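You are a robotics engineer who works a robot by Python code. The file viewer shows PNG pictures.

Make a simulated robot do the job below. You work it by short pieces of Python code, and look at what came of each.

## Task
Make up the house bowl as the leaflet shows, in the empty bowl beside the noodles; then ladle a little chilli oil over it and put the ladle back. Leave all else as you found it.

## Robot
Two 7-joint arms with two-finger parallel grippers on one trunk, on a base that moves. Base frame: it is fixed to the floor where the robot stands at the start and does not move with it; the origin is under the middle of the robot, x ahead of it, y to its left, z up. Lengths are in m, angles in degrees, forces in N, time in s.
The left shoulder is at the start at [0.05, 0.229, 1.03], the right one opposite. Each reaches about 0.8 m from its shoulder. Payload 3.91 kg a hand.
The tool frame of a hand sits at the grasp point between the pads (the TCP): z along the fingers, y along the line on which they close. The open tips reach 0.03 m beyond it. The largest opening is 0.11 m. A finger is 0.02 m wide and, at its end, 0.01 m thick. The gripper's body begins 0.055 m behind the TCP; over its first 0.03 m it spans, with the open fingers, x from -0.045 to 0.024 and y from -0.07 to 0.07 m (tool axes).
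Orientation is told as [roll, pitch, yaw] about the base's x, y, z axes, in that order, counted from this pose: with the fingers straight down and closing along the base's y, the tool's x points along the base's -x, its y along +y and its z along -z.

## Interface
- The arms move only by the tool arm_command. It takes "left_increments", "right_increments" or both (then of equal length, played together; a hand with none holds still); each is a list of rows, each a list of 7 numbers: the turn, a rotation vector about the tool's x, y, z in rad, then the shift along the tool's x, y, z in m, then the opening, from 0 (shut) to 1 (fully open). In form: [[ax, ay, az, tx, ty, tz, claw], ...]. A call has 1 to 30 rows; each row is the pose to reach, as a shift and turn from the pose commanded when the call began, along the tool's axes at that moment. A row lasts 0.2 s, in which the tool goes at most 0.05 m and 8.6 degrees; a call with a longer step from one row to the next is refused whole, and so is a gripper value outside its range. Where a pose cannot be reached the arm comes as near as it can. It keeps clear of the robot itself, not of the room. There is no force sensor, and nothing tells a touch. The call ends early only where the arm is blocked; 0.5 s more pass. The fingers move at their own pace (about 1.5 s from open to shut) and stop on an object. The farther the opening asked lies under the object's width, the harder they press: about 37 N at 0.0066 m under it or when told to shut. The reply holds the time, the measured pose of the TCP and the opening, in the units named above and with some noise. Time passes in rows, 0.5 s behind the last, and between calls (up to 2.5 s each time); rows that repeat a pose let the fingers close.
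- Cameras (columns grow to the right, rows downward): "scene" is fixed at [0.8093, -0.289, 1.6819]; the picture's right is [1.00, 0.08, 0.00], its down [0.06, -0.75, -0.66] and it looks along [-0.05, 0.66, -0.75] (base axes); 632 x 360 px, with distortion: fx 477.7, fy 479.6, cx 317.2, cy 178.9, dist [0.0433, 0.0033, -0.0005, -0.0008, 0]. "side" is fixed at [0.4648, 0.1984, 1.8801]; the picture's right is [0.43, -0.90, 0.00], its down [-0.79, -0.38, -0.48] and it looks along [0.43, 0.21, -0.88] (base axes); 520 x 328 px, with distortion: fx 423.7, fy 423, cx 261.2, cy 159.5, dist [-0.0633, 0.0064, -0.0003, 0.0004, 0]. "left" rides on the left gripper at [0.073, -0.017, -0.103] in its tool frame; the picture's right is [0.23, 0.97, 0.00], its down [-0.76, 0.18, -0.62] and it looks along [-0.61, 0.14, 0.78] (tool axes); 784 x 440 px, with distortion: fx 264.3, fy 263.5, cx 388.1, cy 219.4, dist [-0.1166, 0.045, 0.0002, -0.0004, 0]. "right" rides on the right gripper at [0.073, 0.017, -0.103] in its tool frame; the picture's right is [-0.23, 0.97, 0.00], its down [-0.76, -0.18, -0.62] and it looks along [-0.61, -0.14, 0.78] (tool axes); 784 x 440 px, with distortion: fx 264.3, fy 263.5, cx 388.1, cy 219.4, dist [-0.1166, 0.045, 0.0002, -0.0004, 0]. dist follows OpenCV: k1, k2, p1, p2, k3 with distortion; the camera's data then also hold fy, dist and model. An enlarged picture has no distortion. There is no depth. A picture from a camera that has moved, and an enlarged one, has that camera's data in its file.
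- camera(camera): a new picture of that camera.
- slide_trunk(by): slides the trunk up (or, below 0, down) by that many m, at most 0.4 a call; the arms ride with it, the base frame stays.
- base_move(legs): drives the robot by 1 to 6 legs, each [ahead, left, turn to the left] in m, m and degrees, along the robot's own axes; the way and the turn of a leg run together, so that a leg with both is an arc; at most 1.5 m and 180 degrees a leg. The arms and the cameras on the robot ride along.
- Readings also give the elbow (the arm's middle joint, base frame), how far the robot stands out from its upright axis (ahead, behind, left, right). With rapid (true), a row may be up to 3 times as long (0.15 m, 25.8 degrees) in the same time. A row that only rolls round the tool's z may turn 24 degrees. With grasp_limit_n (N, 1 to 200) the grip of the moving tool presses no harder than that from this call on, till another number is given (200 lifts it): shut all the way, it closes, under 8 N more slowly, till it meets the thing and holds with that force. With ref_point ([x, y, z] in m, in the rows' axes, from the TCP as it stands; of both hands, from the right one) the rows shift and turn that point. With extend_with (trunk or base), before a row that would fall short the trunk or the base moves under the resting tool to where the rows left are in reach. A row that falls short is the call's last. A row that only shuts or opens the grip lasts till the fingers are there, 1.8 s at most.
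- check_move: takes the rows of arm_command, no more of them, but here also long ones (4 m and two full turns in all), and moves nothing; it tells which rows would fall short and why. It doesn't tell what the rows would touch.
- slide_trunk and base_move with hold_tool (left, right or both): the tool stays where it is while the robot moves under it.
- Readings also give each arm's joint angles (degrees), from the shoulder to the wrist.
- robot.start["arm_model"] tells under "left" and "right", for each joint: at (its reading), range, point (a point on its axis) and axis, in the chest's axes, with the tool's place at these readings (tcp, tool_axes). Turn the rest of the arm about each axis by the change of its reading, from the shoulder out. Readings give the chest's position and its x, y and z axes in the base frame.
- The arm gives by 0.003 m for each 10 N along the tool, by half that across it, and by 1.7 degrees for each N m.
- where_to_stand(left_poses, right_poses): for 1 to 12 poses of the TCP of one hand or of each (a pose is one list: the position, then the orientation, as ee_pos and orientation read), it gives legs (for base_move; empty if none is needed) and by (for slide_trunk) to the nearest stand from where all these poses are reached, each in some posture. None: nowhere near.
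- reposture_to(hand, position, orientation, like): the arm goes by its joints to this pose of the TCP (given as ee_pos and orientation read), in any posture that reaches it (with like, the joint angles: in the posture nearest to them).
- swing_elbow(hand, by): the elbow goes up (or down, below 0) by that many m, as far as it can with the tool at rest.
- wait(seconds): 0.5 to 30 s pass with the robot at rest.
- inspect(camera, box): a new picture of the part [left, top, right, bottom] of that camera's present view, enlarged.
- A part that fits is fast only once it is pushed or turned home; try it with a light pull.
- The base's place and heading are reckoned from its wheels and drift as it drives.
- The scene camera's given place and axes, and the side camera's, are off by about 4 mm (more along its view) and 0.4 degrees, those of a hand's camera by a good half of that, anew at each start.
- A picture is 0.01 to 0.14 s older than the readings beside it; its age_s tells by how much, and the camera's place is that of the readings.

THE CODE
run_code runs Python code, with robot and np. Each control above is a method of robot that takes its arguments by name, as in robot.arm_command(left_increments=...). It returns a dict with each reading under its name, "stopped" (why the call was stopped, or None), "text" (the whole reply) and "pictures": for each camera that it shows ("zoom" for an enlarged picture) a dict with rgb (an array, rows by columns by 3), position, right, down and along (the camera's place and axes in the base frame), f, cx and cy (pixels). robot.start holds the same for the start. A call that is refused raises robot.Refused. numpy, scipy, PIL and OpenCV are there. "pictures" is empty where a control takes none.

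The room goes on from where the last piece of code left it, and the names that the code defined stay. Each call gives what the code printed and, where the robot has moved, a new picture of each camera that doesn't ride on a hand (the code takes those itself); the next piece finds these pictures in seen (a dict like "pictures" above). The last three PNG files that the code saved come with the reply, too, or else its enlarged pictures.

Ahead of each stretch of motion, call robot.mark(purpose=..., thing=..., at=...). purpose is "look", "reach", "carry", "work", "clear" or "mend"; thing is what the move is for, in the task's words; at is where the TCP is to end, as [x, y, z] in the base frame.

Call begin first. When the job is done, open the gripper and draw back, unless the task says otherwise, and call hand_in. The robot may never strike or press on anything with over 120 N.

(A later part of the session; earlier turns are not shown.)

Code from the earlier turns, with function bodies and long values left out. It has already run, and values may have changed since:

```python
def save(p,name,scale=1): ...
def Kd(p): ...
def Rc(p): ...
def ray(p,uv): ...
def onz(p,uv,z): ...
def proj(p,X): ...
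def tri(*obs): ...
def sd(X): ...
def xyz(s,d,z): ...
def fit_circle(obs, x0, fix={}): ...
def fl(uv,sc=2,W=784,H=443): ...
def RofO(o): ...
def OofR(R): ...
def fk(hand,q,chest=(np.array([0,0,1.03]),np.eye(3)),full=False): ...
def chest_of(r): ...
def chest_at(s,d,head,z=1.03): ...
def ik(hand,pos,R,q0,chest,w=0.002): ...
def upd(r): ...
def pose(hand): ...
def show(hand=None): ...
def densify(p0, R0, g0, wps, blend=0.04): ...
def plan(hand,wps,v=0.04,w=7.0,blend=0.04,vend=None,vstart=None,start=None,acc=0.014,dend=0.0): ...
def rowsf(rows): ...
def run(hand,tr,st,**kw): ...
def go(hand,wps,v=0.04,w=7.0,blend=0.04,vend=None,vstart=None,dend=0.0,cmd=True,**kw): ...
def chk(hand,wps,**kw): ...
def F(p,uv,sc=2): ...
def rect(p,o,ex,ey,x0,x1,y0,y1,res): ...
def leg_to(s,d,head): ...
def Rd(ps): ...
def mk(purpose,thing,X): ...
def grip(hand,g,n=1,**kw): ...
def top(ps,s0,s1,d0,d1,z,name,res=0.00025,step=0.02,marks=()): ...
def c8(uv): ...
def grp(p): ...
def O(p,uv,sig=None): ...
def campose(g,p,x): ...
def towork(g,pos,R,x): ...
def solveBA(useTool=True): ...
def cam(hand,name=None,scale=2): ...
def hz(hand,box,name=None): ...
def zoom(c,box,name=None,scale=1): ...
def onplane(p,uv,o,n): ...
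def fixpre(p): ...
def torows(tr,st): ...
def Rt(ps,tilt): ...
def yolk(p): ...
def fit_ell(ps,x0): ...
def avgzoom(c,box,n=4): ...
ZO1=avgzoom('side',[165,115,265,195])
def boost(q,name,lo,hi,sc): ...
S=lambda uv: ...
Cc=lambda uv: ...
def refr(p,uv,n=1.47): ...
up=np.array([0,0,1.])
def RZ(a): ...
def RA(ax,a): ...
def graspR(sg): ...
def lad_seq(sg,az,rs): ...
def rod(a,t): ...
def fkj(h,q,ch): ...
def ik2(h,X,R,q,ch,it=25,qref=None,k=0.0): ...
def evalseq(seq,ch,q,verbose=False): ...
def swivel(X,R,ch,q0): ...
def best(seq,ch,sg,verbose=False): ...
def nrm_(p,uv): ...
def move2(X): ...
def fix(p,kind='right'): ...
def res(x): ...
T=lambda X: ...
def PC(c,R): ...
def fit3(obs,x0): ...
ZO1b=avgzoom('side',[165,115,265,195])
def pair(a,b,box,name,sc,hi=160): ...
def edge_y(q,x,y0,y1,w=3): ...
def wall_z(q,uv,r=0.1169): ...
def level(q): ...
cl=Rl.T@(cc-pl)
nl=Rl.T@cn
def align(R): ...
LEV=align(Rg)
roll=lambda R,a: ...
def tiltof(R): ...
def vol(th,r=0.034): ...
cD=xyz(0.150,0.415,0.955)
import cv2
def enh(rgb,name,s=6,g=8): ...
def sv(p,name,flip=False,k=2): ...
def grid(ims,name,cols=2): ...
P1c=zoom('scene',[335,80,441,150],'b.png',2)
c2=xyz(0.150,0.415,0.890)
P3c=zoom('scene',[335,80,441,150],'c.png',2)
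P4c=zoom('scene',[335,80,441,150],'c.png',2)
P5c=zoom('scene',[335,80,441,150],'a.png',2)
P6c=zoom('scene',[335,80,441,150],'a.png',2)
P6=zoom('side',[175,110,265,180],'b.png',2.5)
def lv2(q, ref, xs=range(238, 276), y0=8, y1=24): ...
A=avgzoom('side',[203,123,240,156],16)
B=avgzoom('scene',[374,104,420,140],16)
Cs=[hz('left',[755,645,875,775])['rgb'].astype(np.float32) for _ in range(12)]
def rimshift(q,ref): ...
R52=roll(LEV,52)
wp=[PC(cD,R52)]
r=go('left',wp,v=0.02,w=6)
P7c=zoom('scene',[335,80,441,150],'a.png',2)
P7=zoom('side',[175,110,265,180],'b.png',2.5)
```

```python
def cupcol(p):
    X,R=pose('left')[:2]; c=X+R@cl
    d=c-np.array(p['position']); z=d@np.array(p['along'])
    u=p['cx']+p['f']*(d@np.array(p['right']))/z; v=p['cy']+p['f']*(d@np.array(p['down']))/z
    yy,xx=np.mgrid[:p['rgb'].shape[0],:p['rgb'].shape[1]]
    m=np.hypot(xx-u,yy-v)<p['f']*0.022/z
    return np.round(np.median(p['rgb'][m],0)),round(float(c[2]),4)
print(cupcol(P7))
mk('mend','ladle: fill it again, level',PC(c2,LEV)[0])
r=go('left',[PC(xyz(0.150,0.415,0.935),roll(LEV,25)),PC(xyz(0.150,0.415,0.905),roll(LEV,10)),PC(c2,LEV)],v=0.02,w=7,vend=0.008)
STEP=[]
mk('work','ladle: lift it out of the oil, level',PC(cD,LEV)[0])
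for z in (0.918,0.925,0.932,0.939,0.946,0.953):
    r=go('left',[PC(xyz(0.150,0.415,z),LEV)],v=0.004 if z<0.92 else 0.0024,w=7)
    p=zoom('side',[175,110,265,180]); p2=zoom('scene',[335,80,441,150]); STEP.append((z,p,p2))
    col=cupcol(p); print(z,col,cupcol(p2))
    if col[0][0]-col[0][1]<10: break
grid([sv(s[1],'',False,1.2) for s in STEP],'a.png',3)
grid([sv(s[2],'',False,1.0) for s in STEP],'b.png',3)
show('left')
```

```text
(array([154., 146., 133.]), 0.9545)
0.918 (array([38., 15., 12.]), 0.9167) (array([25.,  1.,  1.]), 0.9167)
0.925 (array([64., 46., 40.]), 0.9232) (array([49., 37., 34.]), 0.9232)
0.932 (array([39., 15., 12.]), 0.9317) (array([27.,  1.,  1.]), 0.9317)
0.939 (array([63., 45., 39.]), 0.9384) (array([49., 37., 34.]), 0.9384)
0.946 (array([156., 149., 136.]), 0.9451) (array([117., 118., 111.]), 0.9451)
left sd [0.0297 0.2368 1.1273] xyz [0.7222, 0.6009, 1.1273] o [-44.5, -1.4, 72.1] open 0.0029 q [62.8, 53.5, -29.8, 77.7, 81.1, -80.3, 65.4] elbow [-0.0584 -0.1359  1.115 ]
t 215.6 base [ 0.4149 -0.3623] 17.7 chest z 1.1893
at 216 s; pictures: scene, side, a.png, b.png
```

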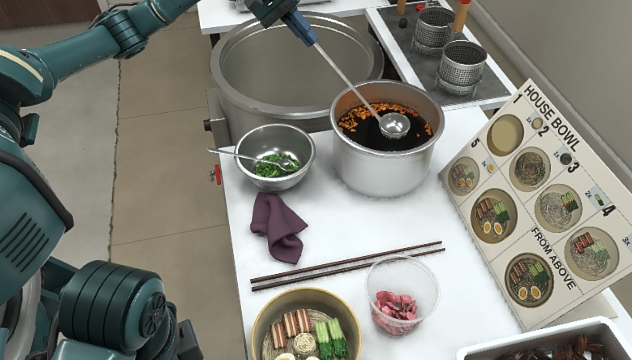

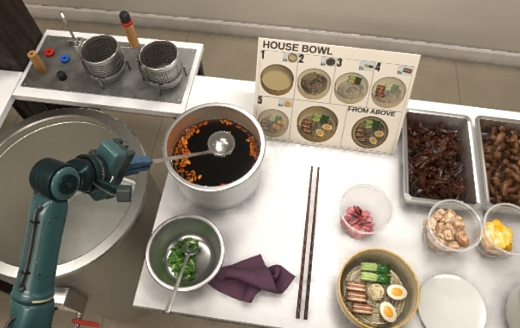

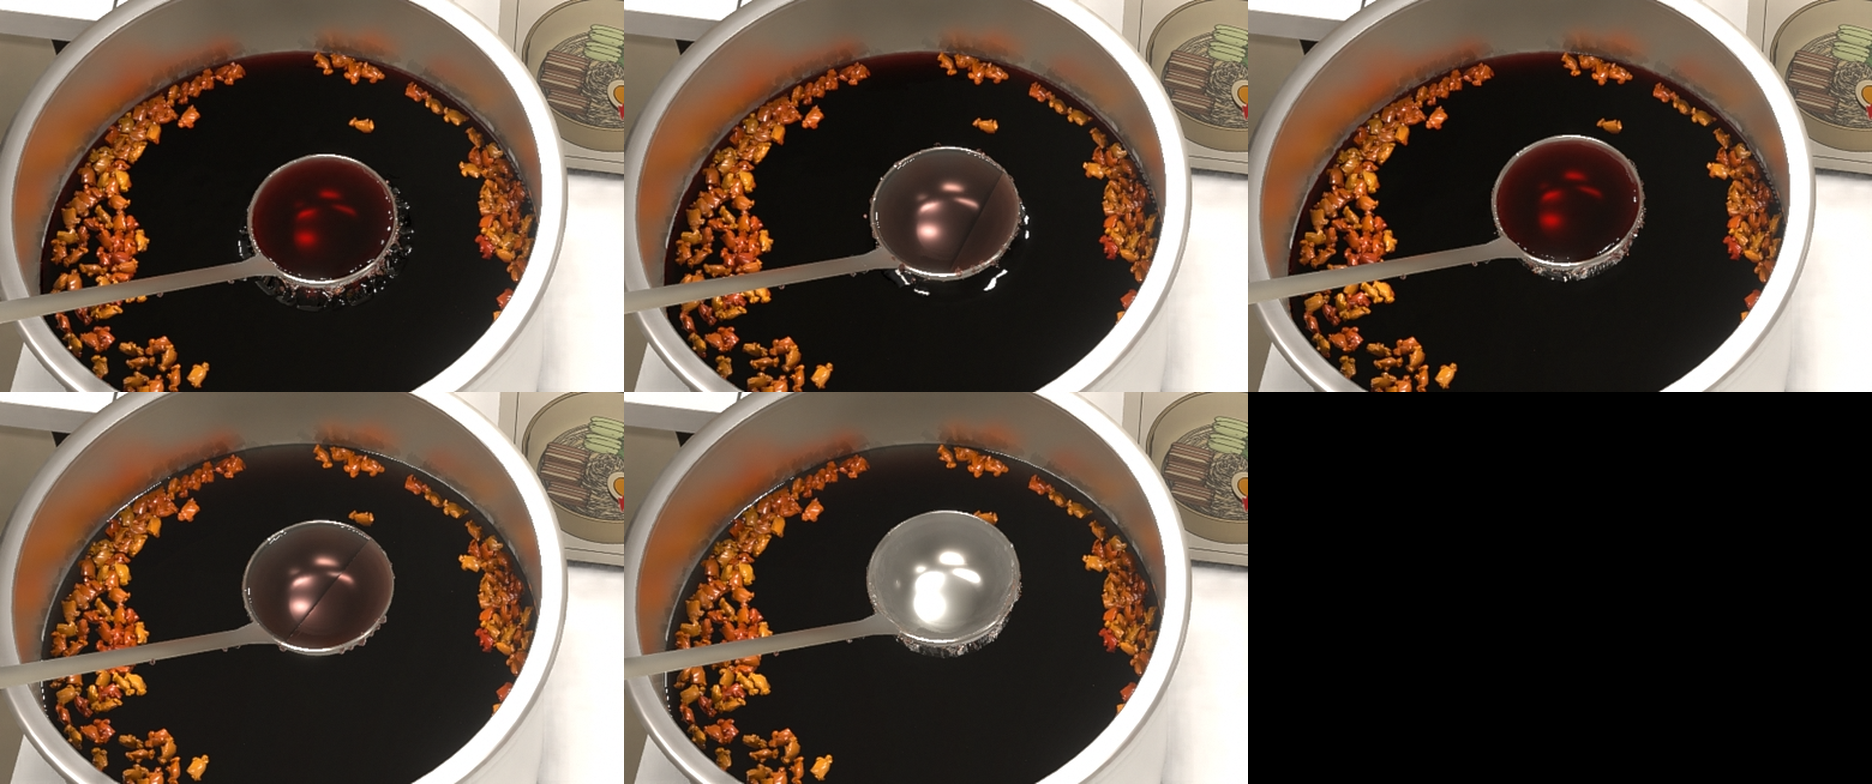

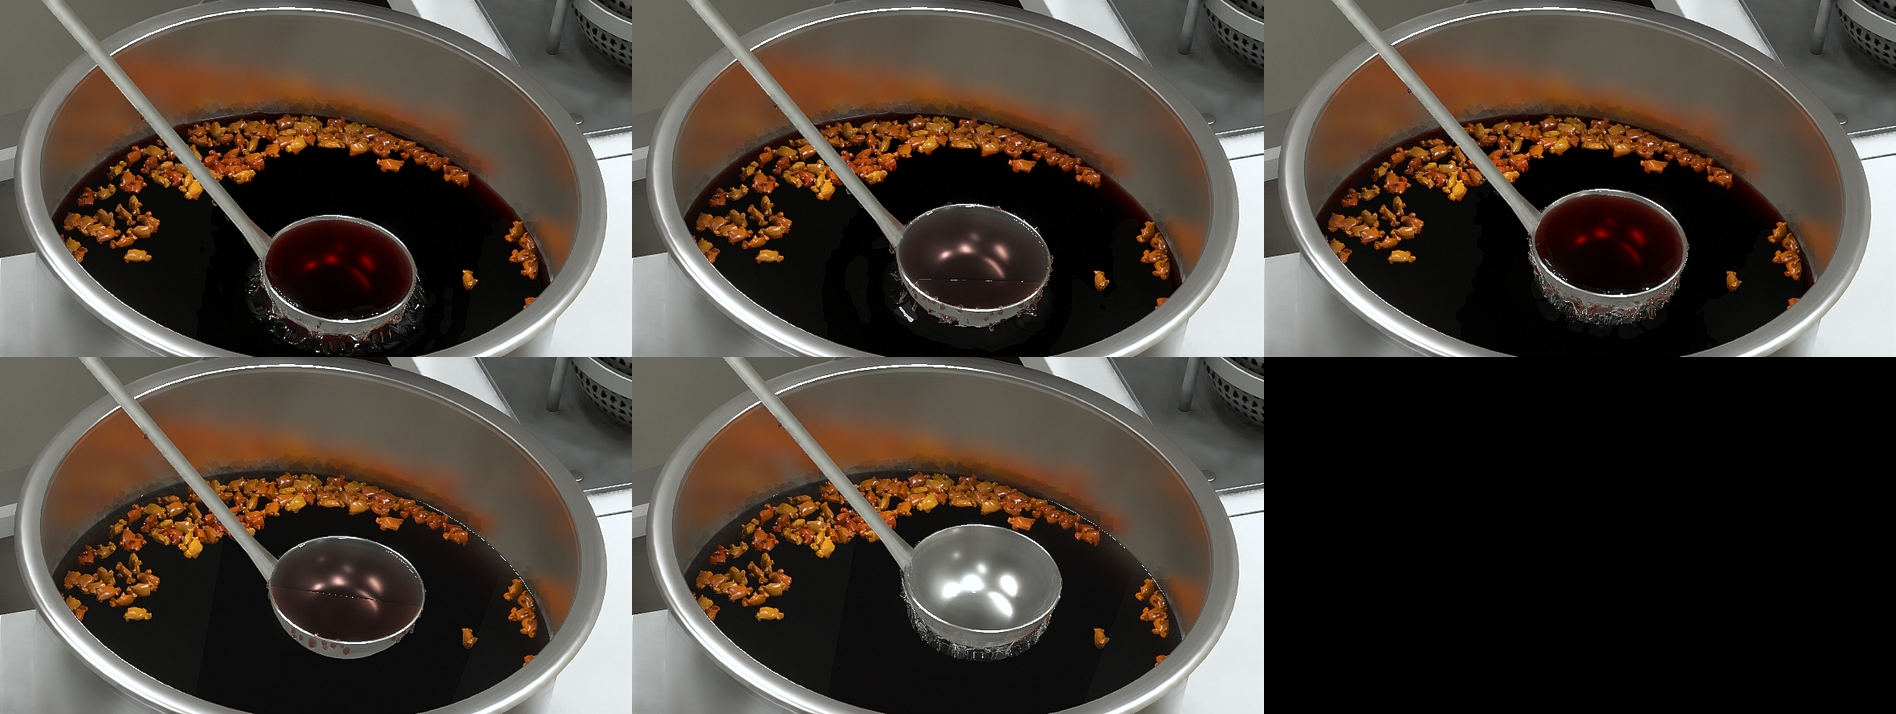

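```python
ZO1g=avgzoom('side',[165,115,265,195],8); print(level(ZO1g),lv2(ZO1g,ZO1b))
def lv3(q):
    a=q['rgb'].astype(float)[...,1]; out=[]
    for x in range(222,256):
        col=a[:,x]; i=36+int(np.argmax(-np.diff(col[36:52])))
        hi=col[i-4:i-1].mean(); lo=col[i+3:i+5].mean()
        out.append(wall_z(P6,(x,i-1.5+((col[i-1:i+3]-lo)/(hi-lo)).sum())))
    return round(float(np.mean(out)),5)
print(lv3(P7),[lv3(s[1]) for s in STEP])
for k in range(3):
    p=zoom('side',[175,110,265,180]); print(cupcol(p),lv3(p),p.get('age_s'))
zoom('scene',[374,104,420,140],'a.png',2)
hz('left',[755,645,875,775],'c.png')
sv(STEP[3][2],'',False,2.4).save('b.png')
```

```text
0.9044528126130633 (np.float64(0.9043646751102434), np.float64(0.0004773573481310378))
0.90424 [0.90393, 0.90374, 0.90362, 0.90418, 0.90419]
(array([157., 149., 136.]), 0.9451) 0.90418 0.108
(array([157., 149., 136.]), 0.9451) 0.90419 0.108
(array([157., 149., 136.]), 0.9451) 0.90418 0.108
at 216 s; pictures: a.png, c.png, b.png
```

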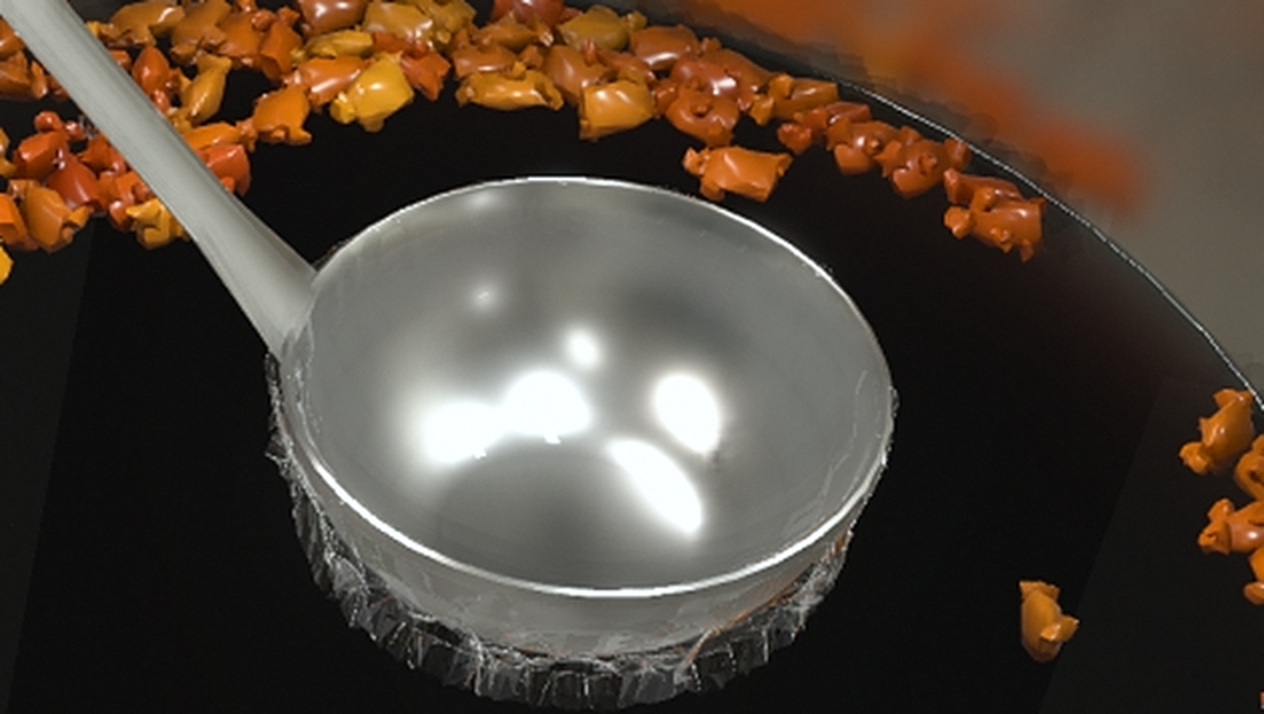

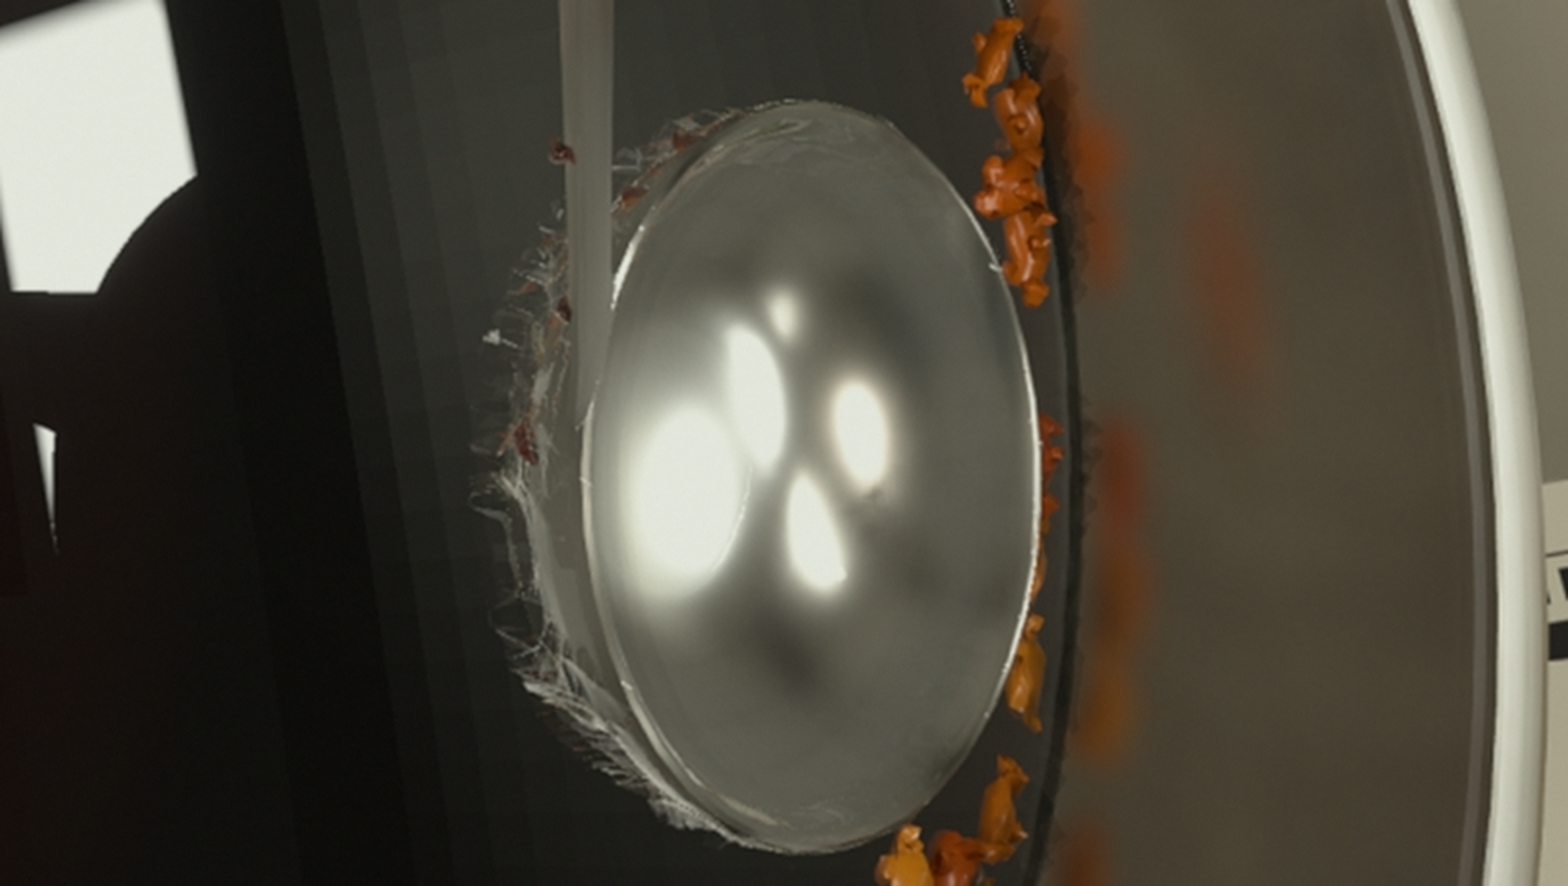

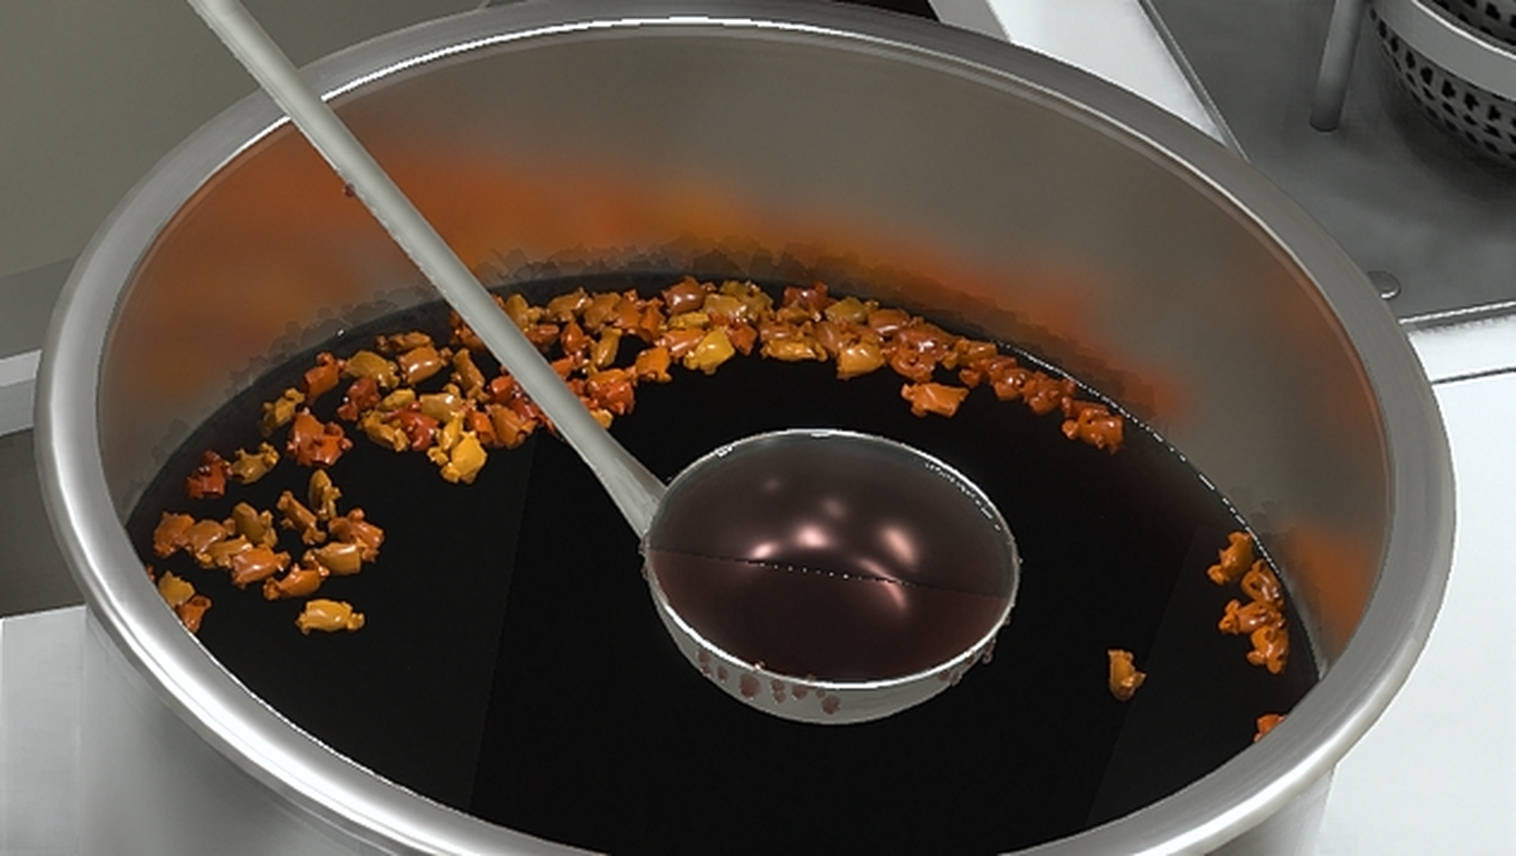

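```python
def cen(p,box):
    x0,y0,x1,y1=box; a=p['rgb'][y0:y1,x0:x1].astype(float)
    w=np.clip(a[...,0]-a[...,2]-40,0,60); yy,xx=np.mgrid[y0:y1,x0:x1]
    return np.round([(w*xx).sum()/w.sum(),(w*yy).sum()/w.sum()],2)
now=zoom('scene',[335,80,441,150])
for n,p in [('P1c',P1c),('P3c',P3c),('P4c',P4c),('P5c',P5c),('P6c',P6c),('P7c',P7c)]+[(str(s[0]),s[2]) for s in STEP]+[('now',now)]:
    print(n,cen(p,(120,245,160,270)),cen(p,(445,262,480,300)) if n!='P1c' else '',cen(p,(60,200,170,246)))
print(r['text'][:1500])
```

```text
P1c [139.56 254.91]  [117.64 224.82]
P3c [137.23 255.28] [460.44 277.76] [116.06 225.06]
P4c [136.72 255.16] [459.4  276.79] [115.91 225.29]
P5c [136.75 255.28] [459.4  276.78] [116.18 224.83]
P6c [136.77 255.28] [459.4  276.78] [116.15 224.84]
P7c [136.77 255.25] [459.38 276.77] [116.17 224.88]
0.918 [136.05 254.78] [468.21 278.73] [112.13 224.97]
0.925 [135.91 255.06] [467.94 279.45] [112.37 225.19]
0.932 [135.77 255.35] [467.98 279.37] [112.09 225.19]
0.939 [135.79 255.47] [467.83 279.26] [112.33 225.24]
0.946 [135.87 255.35] [467.76 279.26] [112.33 225.2 ]
now [135.88 255.35] [467.75 279.23] [112.33 225.2 ]
time_s: 215.6
left_ee_pos: [0.7222, 0.6009, 1.1273]
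left_orientation: [-44.5, -1.4, 72.1]
left_opening: 0.0029
left_joint angles: [62.8, 53.5, -29.8, 77.7, 81.1, -80.3, 65.4]
left_elbow: [0.3402, 0.5728, 1.115]
right_ee_pos: [0.6388, -0.1246, 1.1385]
right_orientation: [0.0, -0.2, 30.5]
right_opening: 0.1098
right_joint angles: [95.4, 72.9, -63.8, 130.1, -67.5, 112.3, -130.9]
right_elbow: [0.5749, -0.3894, 1.2088]
left joints allow a turn about the tool's z of: [230.0, -110.0]
trunk travel left (down, up): [-0.406, 0.097]
robot x, y, heading: [0.2666, 0.0533, 17.7]
stands out: [0.63, 0.295, 0.541, 0.586]
chest position: [0.2654, 0.0563, 1.1893]
chest axes: [[0.9527, 0.3039, -0.0001], [-0.3039, 0.9527, 0.0], [0.0001, 0.0001, 1.0]]
at 216 s; pictures: 480_zoom.png
```

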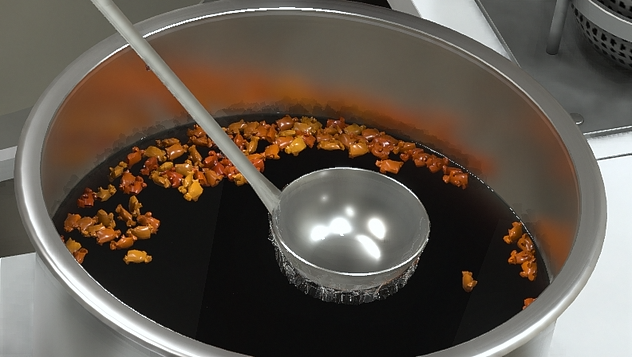

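```python
R32=roll(LEV,32)
cU=xyz(0.165,0.400,1.030)
wpa=[PC(xyz(0.150,0.415,0.920),roll(LEV,20)),PC(xyz(0.150,0.415,0.892),R32)]
wpb=[PC(xyz(0.150,0.415,0.960),R32),PC(cU,LEV)]
chk('left',wpa+wpb,v=0.02,w=6)
mk('mend','ladle: scoop a little oil again',wpa[-1][0])
r=go('left',wpa,v=0.014,w=7)
pd=zoom('side',[175,110,265,180])
mk('work','ladle: lift a little oil out of the pot',wpb[-1][0])
r=go('left',wpb,v=0.014,w=6,blend=0.02)
p=zoom('side',[175,95,265,175]); p2=zoom('scene',[335,60,451,150]); print(cupcol(p),cupcol(p2))
pl=hz('left',[620,560,980,800],'c.png')
grid([sv(pd,'',False,1.6),sv(p,'',False,1.6)],'a.png',2); sv(p2,'',False,2).save('b.png')
show('left'); print(level(avgzoom('side',[165,115,265,195])))
```

```text
14 every row is in reach
(array([76., 18., 14.]), 1.0301) (array([75., 13., 10.]), 1.0301)
left sd [0.0454 0.2217 1.2138] xyz [0.7125, 0.5814, 1.2138] o [-44.1, -1.0, 72.4] open 0.0028 q [75.5, 51.2, -31.0, 77.1, 80.6, -90.8, 71.6] elbow [-0.0544 -0.1137  1.1507]
t 220.2 base [ 0.415  -0.3623] 17.7 chest z 1.1872
0.9054198437550168
at 221 s; pictures: scene, side, c.png, a.png, b.png
```

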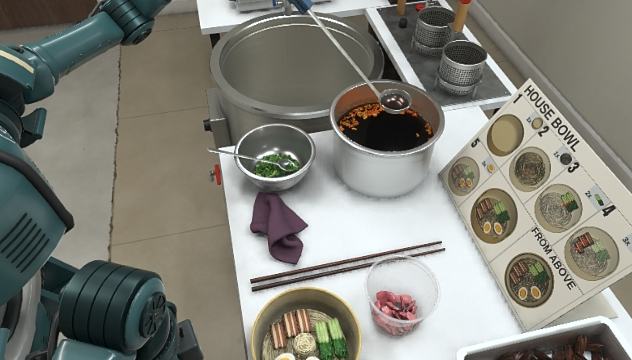

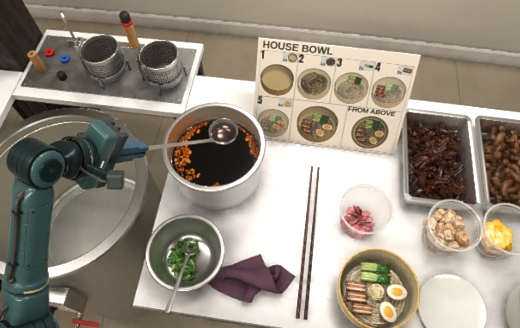

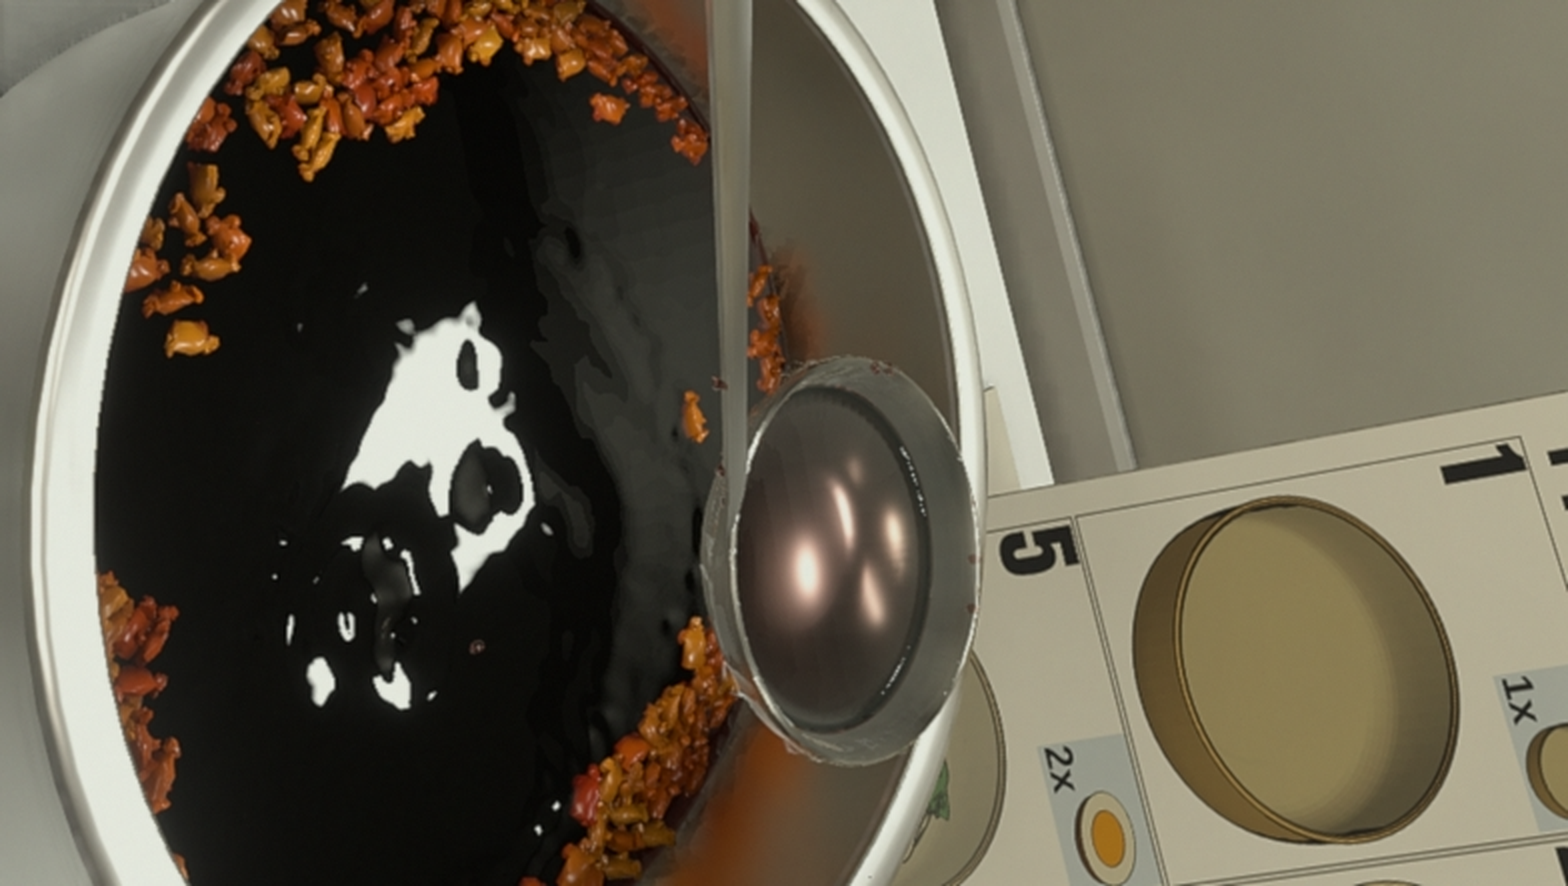

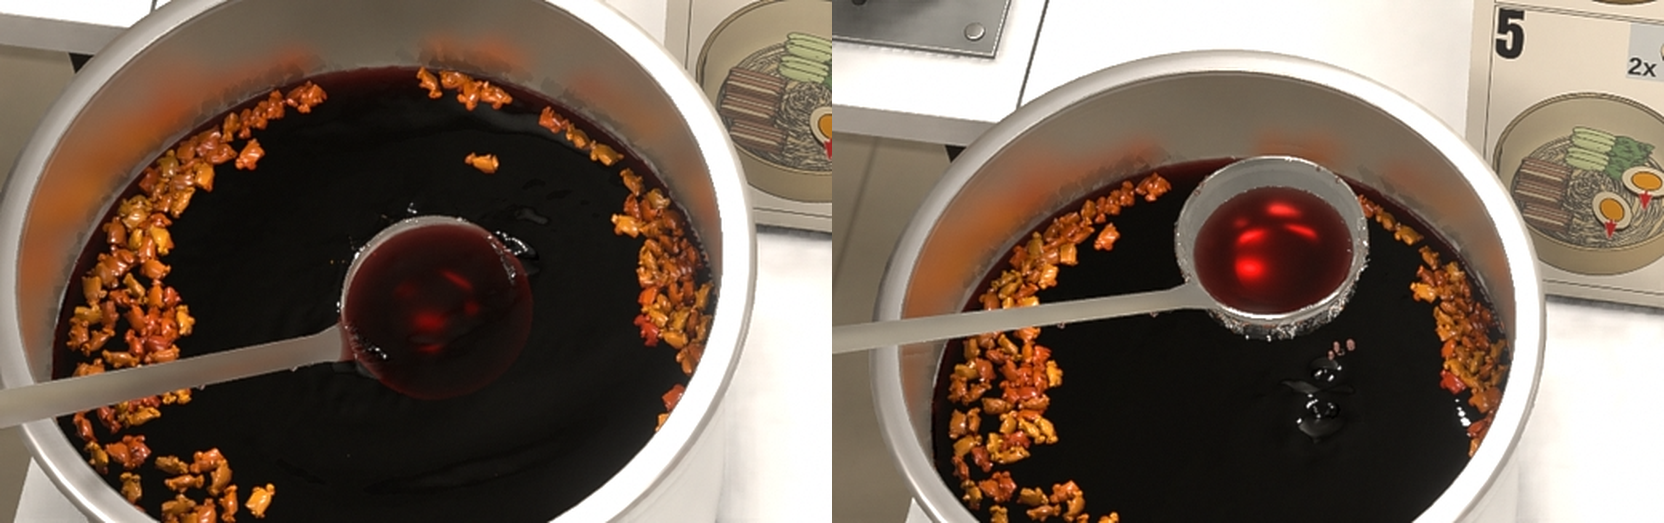

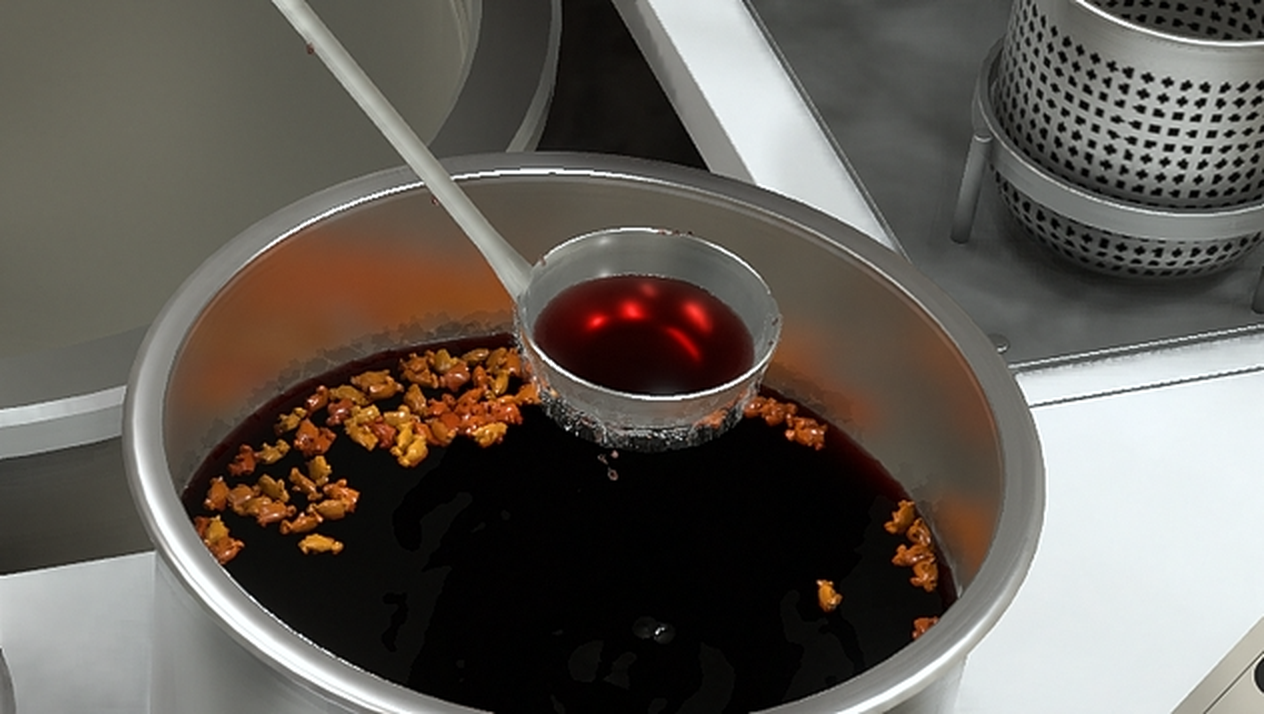

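```python
p2=zoom('scene',[335,60,451,150],'a.png',2); print(cupcol(p2))
BC=xyz(0.572,0.112,0.94)
RB=RZ(-45)@LEV
def lowlip(R):
    n=R@nl; d=-up+n*(n@up); d/=np.linalg.norm(d); return 0.035*d
for a in (20,30,46,60,70,85,100):
    R=roll(RB,a); print(a,round(tiltof(R),1),np.round(np.array(sd(BC+lowlip(R)))-np.array(sd(BC)),4))
cB=xyz(0.565,0.132,0.945)
def carry(c0,c1,y0,y1,n=5,zmid=None):
    w=[]
    for k in range(1,n+1):
        t=k/n; c=c0+(c1-c0)*t
        c[2]=c0[2]+(c1[2]-c0[2])*max(0,(t-0.4)/0.6)**1.3
        w.append(PC(c,RZ(y0+(y1-y0)*t)@LEV))
    return w
wpc=carry(cU.copy(),cB,0,-45)
for w_ in wpc: print(np.round(sd(w_[0]),3),np.round(sd(w_[0]+w_[1]@cl),3))
chk('left',wpc,v=0.03,w=5)
chk('left',wpc+[PC(cB,roll(RB,a)) for a in (30,60,95)],v=0.03,w=7)
show('right')
```

```text
(array([78., 67., 62.]), 1.0301)
20 13.9 [ 0.0023 -0.0339 -0.0084]
30 20.8 [ 0.0001 -0.0327 -0.0124]
46 31.6 [-0.003  -0.0296 -0.0184]
60 40.8 [-0.0052 -0.026  -0.0229]
70 47.2 [-0.0064 -0.0229 -0.0257]
85 56.2 [-0.0073 -0.018  -0.0291]
100 64.6 [-0.0074 -0.0131 -0.0316]
[0.097 0.19  1.213] [0.245 0.346 1.03 ]
[0.154 0.162 1.213] [0.325 0.293 1.03 ]
[0.216 0.136 1.193] [0.405 0.239 1.01 ]
[0.282 0.114 1.163] [0.485 0.186 0.98 ]
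[0.354 0.093 1.128] [0.565 0.132 0.945]
13 every row is in reach
27 every row is in reach
right sd [ 0.6964 -0.0608  1.1385] xyz [0.6388, -0.1245, 1.1385] o [0.0, -0.2, 30.5] open 0.1098 q [95.5, 72.8, -63.7, 130.0, -67.3, 112.5, -130.8] elbow [ 0.9304 -0.2047  1.2072]
t 220.2 base [ 0.415  -0.3623] 17.7 chest z 1.1872
at 221 s; pictures: scene, side, a.png
```

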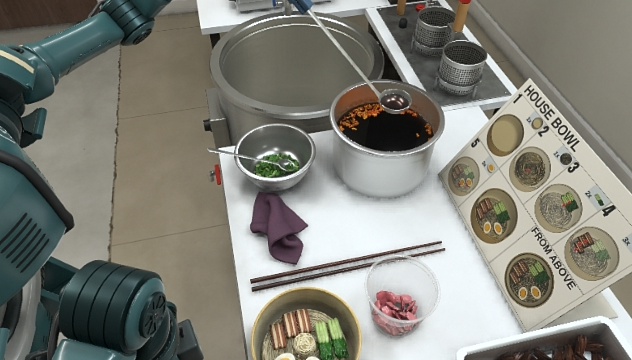

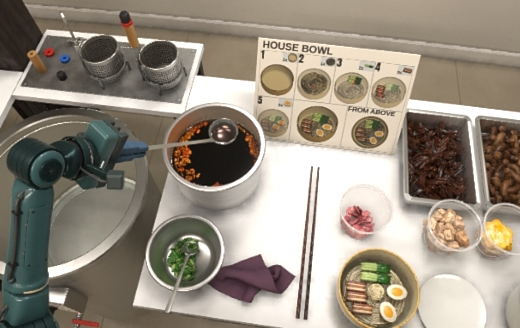

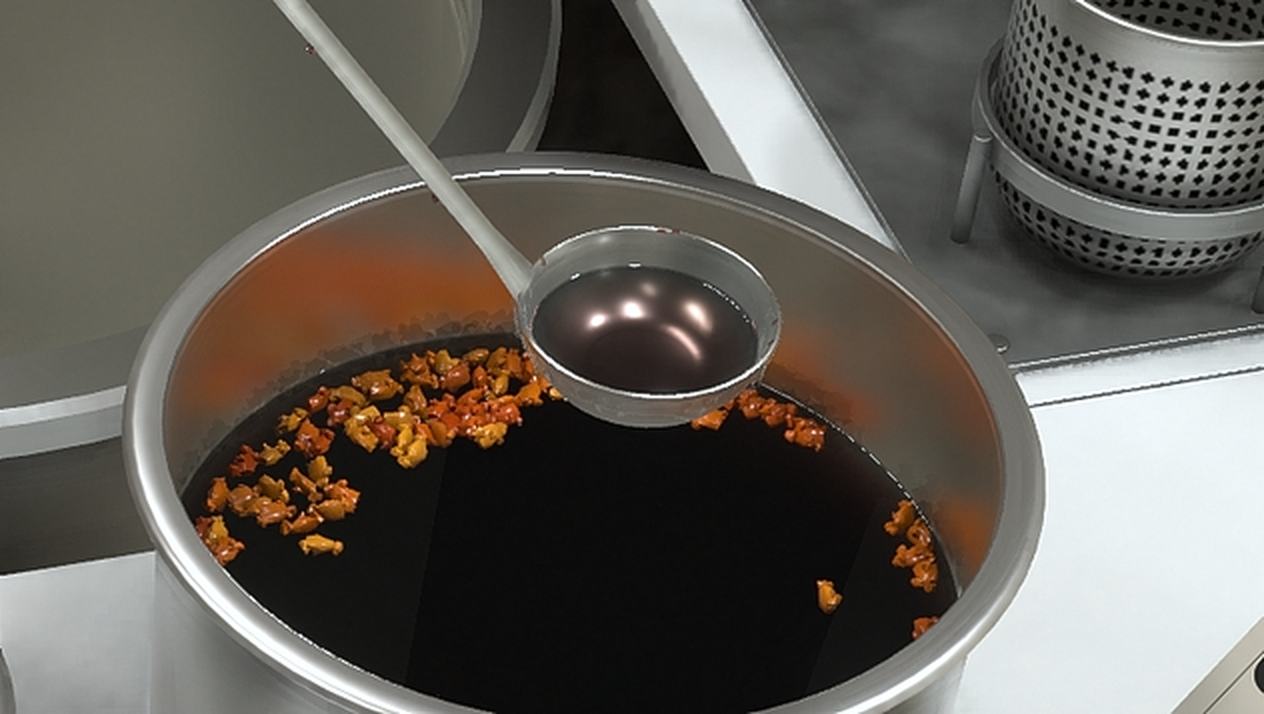

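```python
BEF=zoom('side',[320,235,460,328]); BEFr=hz('right',[420,380,800,620])
CNT=avgzoom('side',[230,150,400,257])
mk('carry','ladle with chilli oil to the house bowl',wpc[-1][0])
r=go('left',wpc,v=0.028,w=5,vstart=0.008,vend=0.008)
p=zoom('side',[320,235,460,328],'a.png',2.5); print(cupcol(p))
p2=zoom('scene',[225,230,405,360],'b.png',2)
hz('right',[380,340,840,630],'c.png')
show('left')
```

```text
(array([56., 11.,  9.]), 0.9415)
left sd [0.3543 0.0896 1.1252] xyz [0.6794, 0.247, 1.1252] o [-44.1, -1.3, 27.6] open 0.0028 q [62.3, 32.6, -39.9, 109.1, 87.6, -85.5, 74.2] elbow [ 0.0266 -0.0679  1.08  ]
t 224.5 base [ 0.4149 -0.3623] 17.7 chest z 1.1904
at 225 s; pictures: scene, side, a.png, b.png, c.png
```

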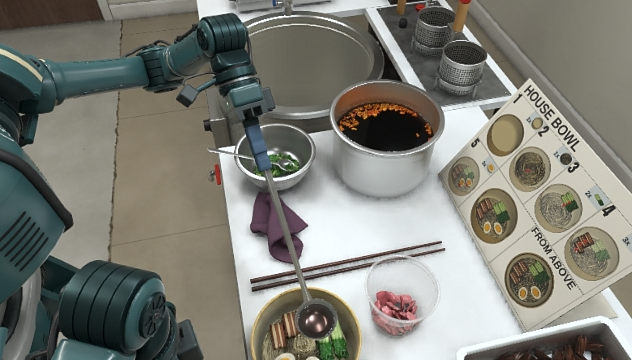

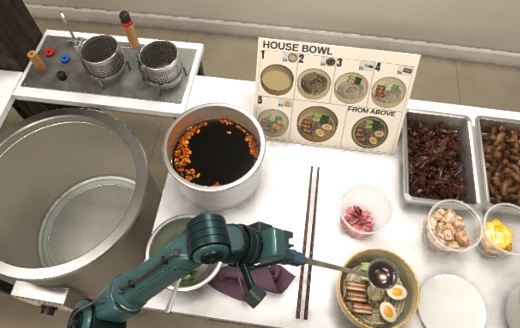

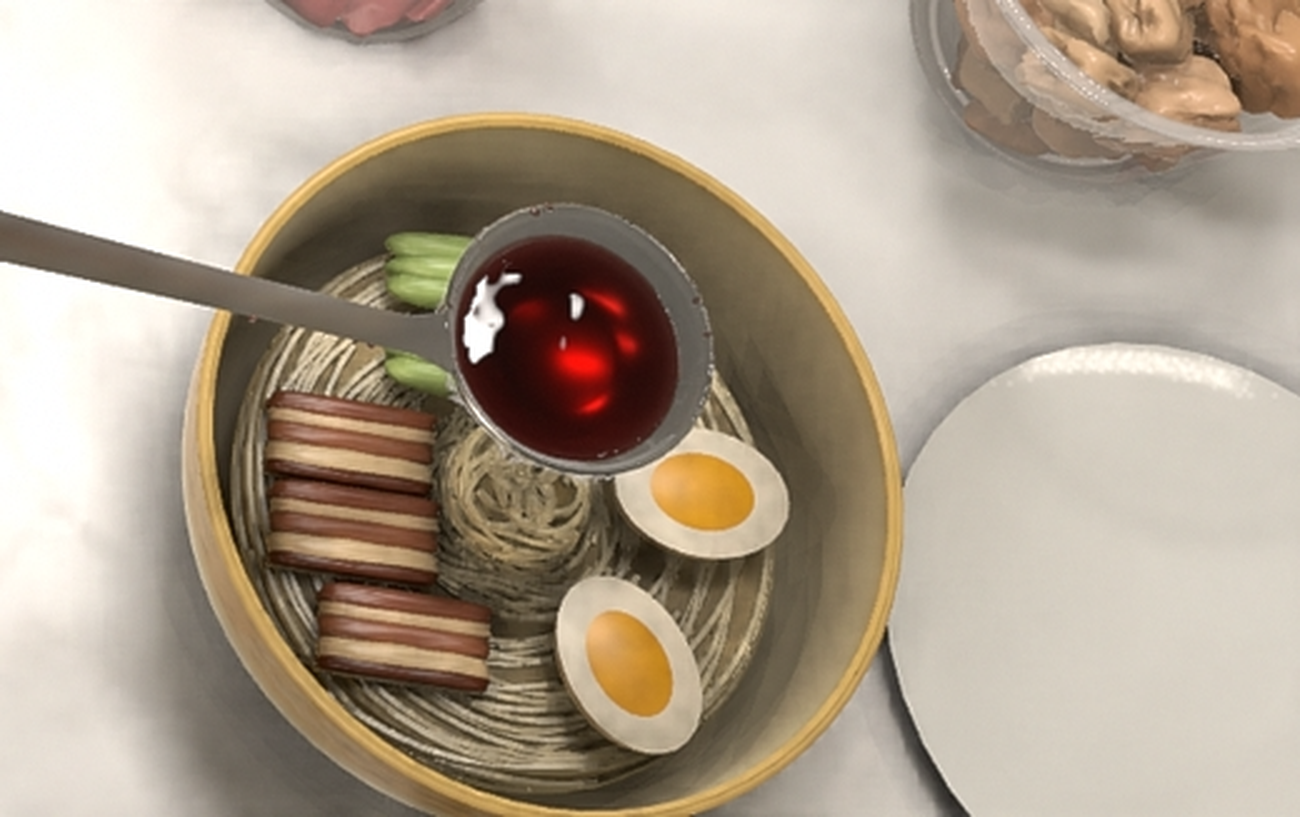

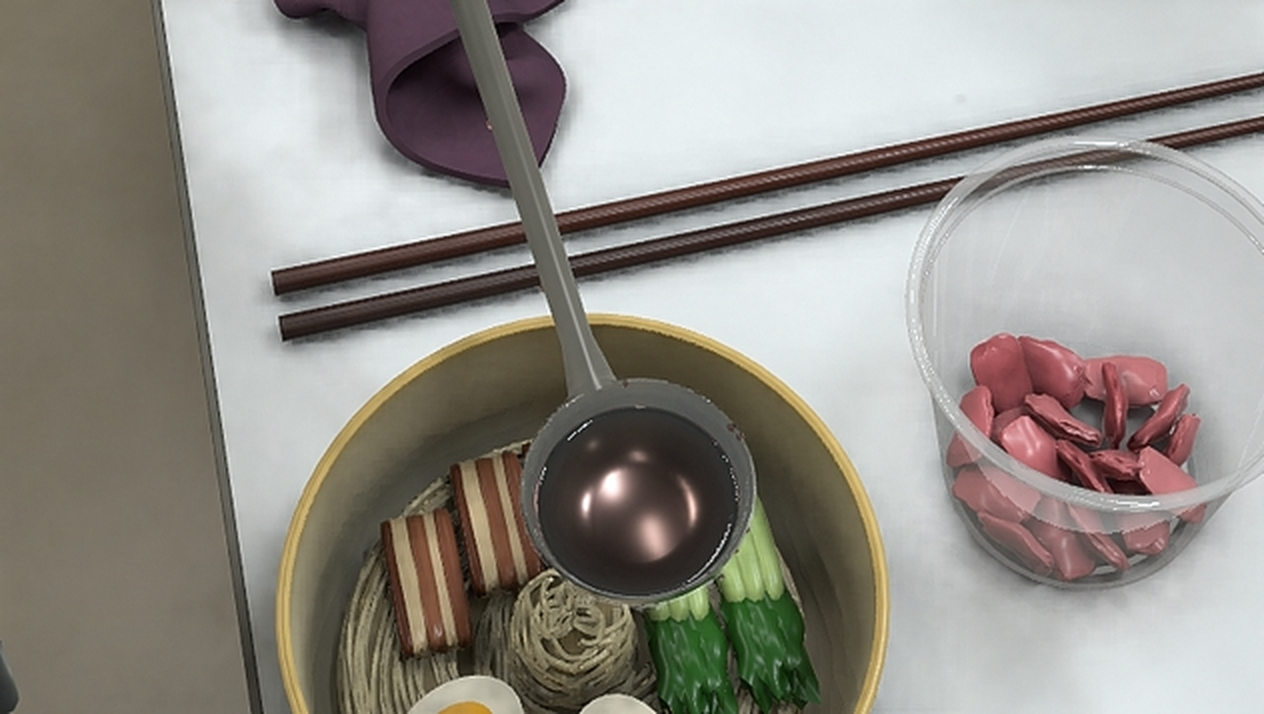

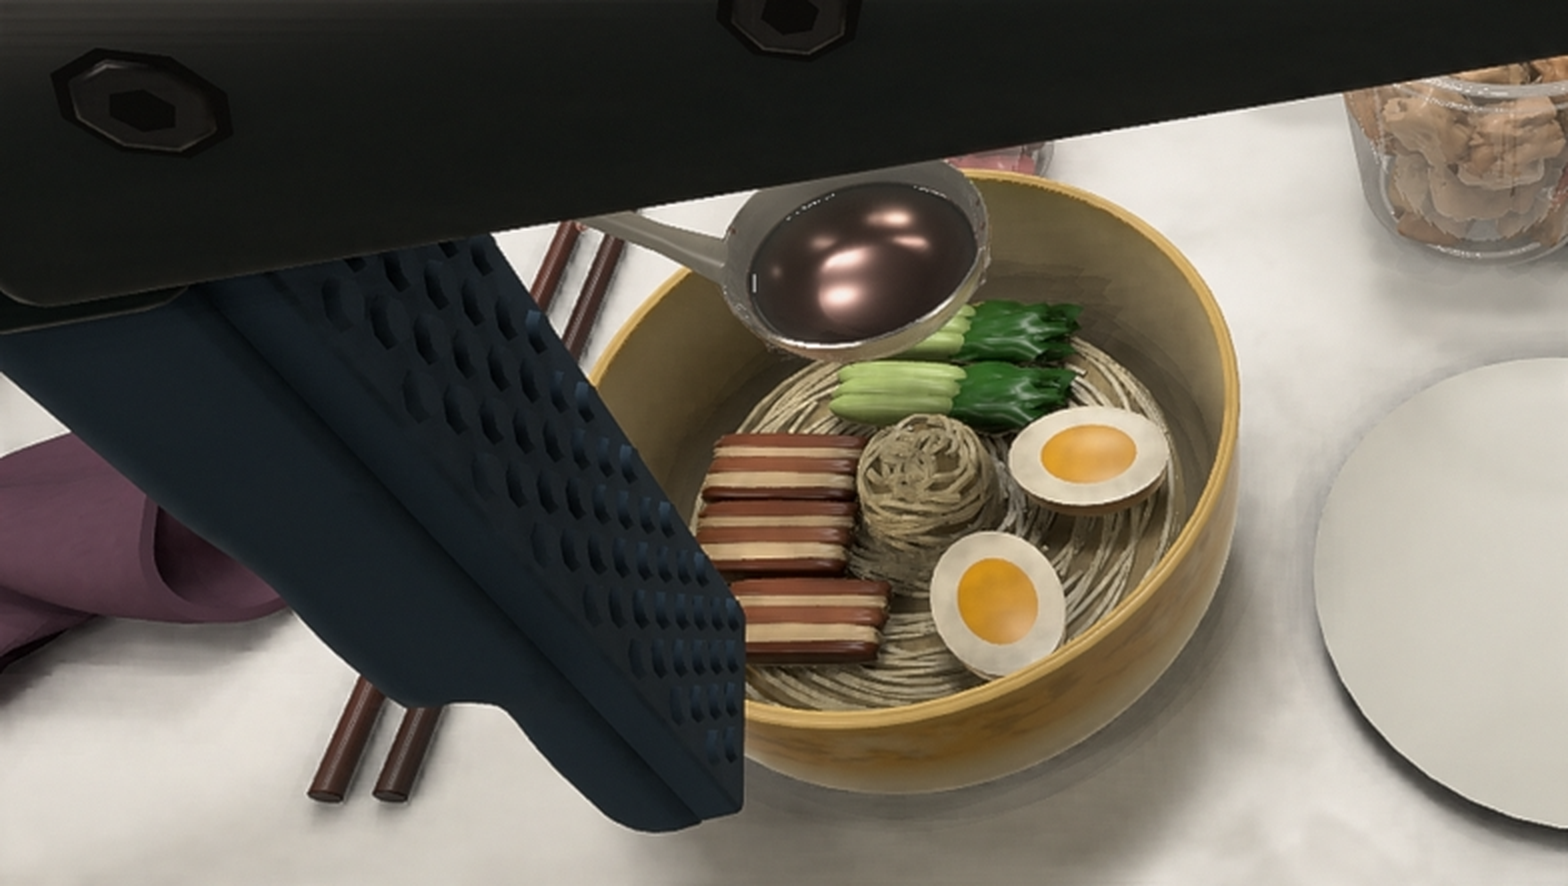

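```python
wpp=[PC(xyz(0.568,0.143,0.944),roll(RB,25)),PC(xyz(0.574,0.141,0.943),roll(RB,50)),PC(xyz(0.582,0.135,0.943),roll(RB,85))]
mk('work','pour a little chilli oil over the house bowl',wpp[-1][0])
r=go('left',wpp,v=0.02,w=4.5,blend=0.005)
p=zoom('side',[320,235,460,328],'a.png',2.5)
hz('right',[560,400,840,590],'c.png')
p2=zoom('scene',[225,230,405,360],'b.png',2)
show('left')
```

```text
left sd [0.3847 0.1205 1.1435] xyz [0.718, 0.2273, 1.1435] o [-3.0, -43.8, -57.0] open 0.0024 q [68.6, 26.0, -43.5, 99.5, 86.4, -85.6, -12.2] elbow [ 0.0604 -0.0465  1.1031]
t 229.4 base [ 0.4149 -0.3623] 17.7 chest z 1.1904
at 232 s; pictures: scene, side, a.png, c.png, b.png
```

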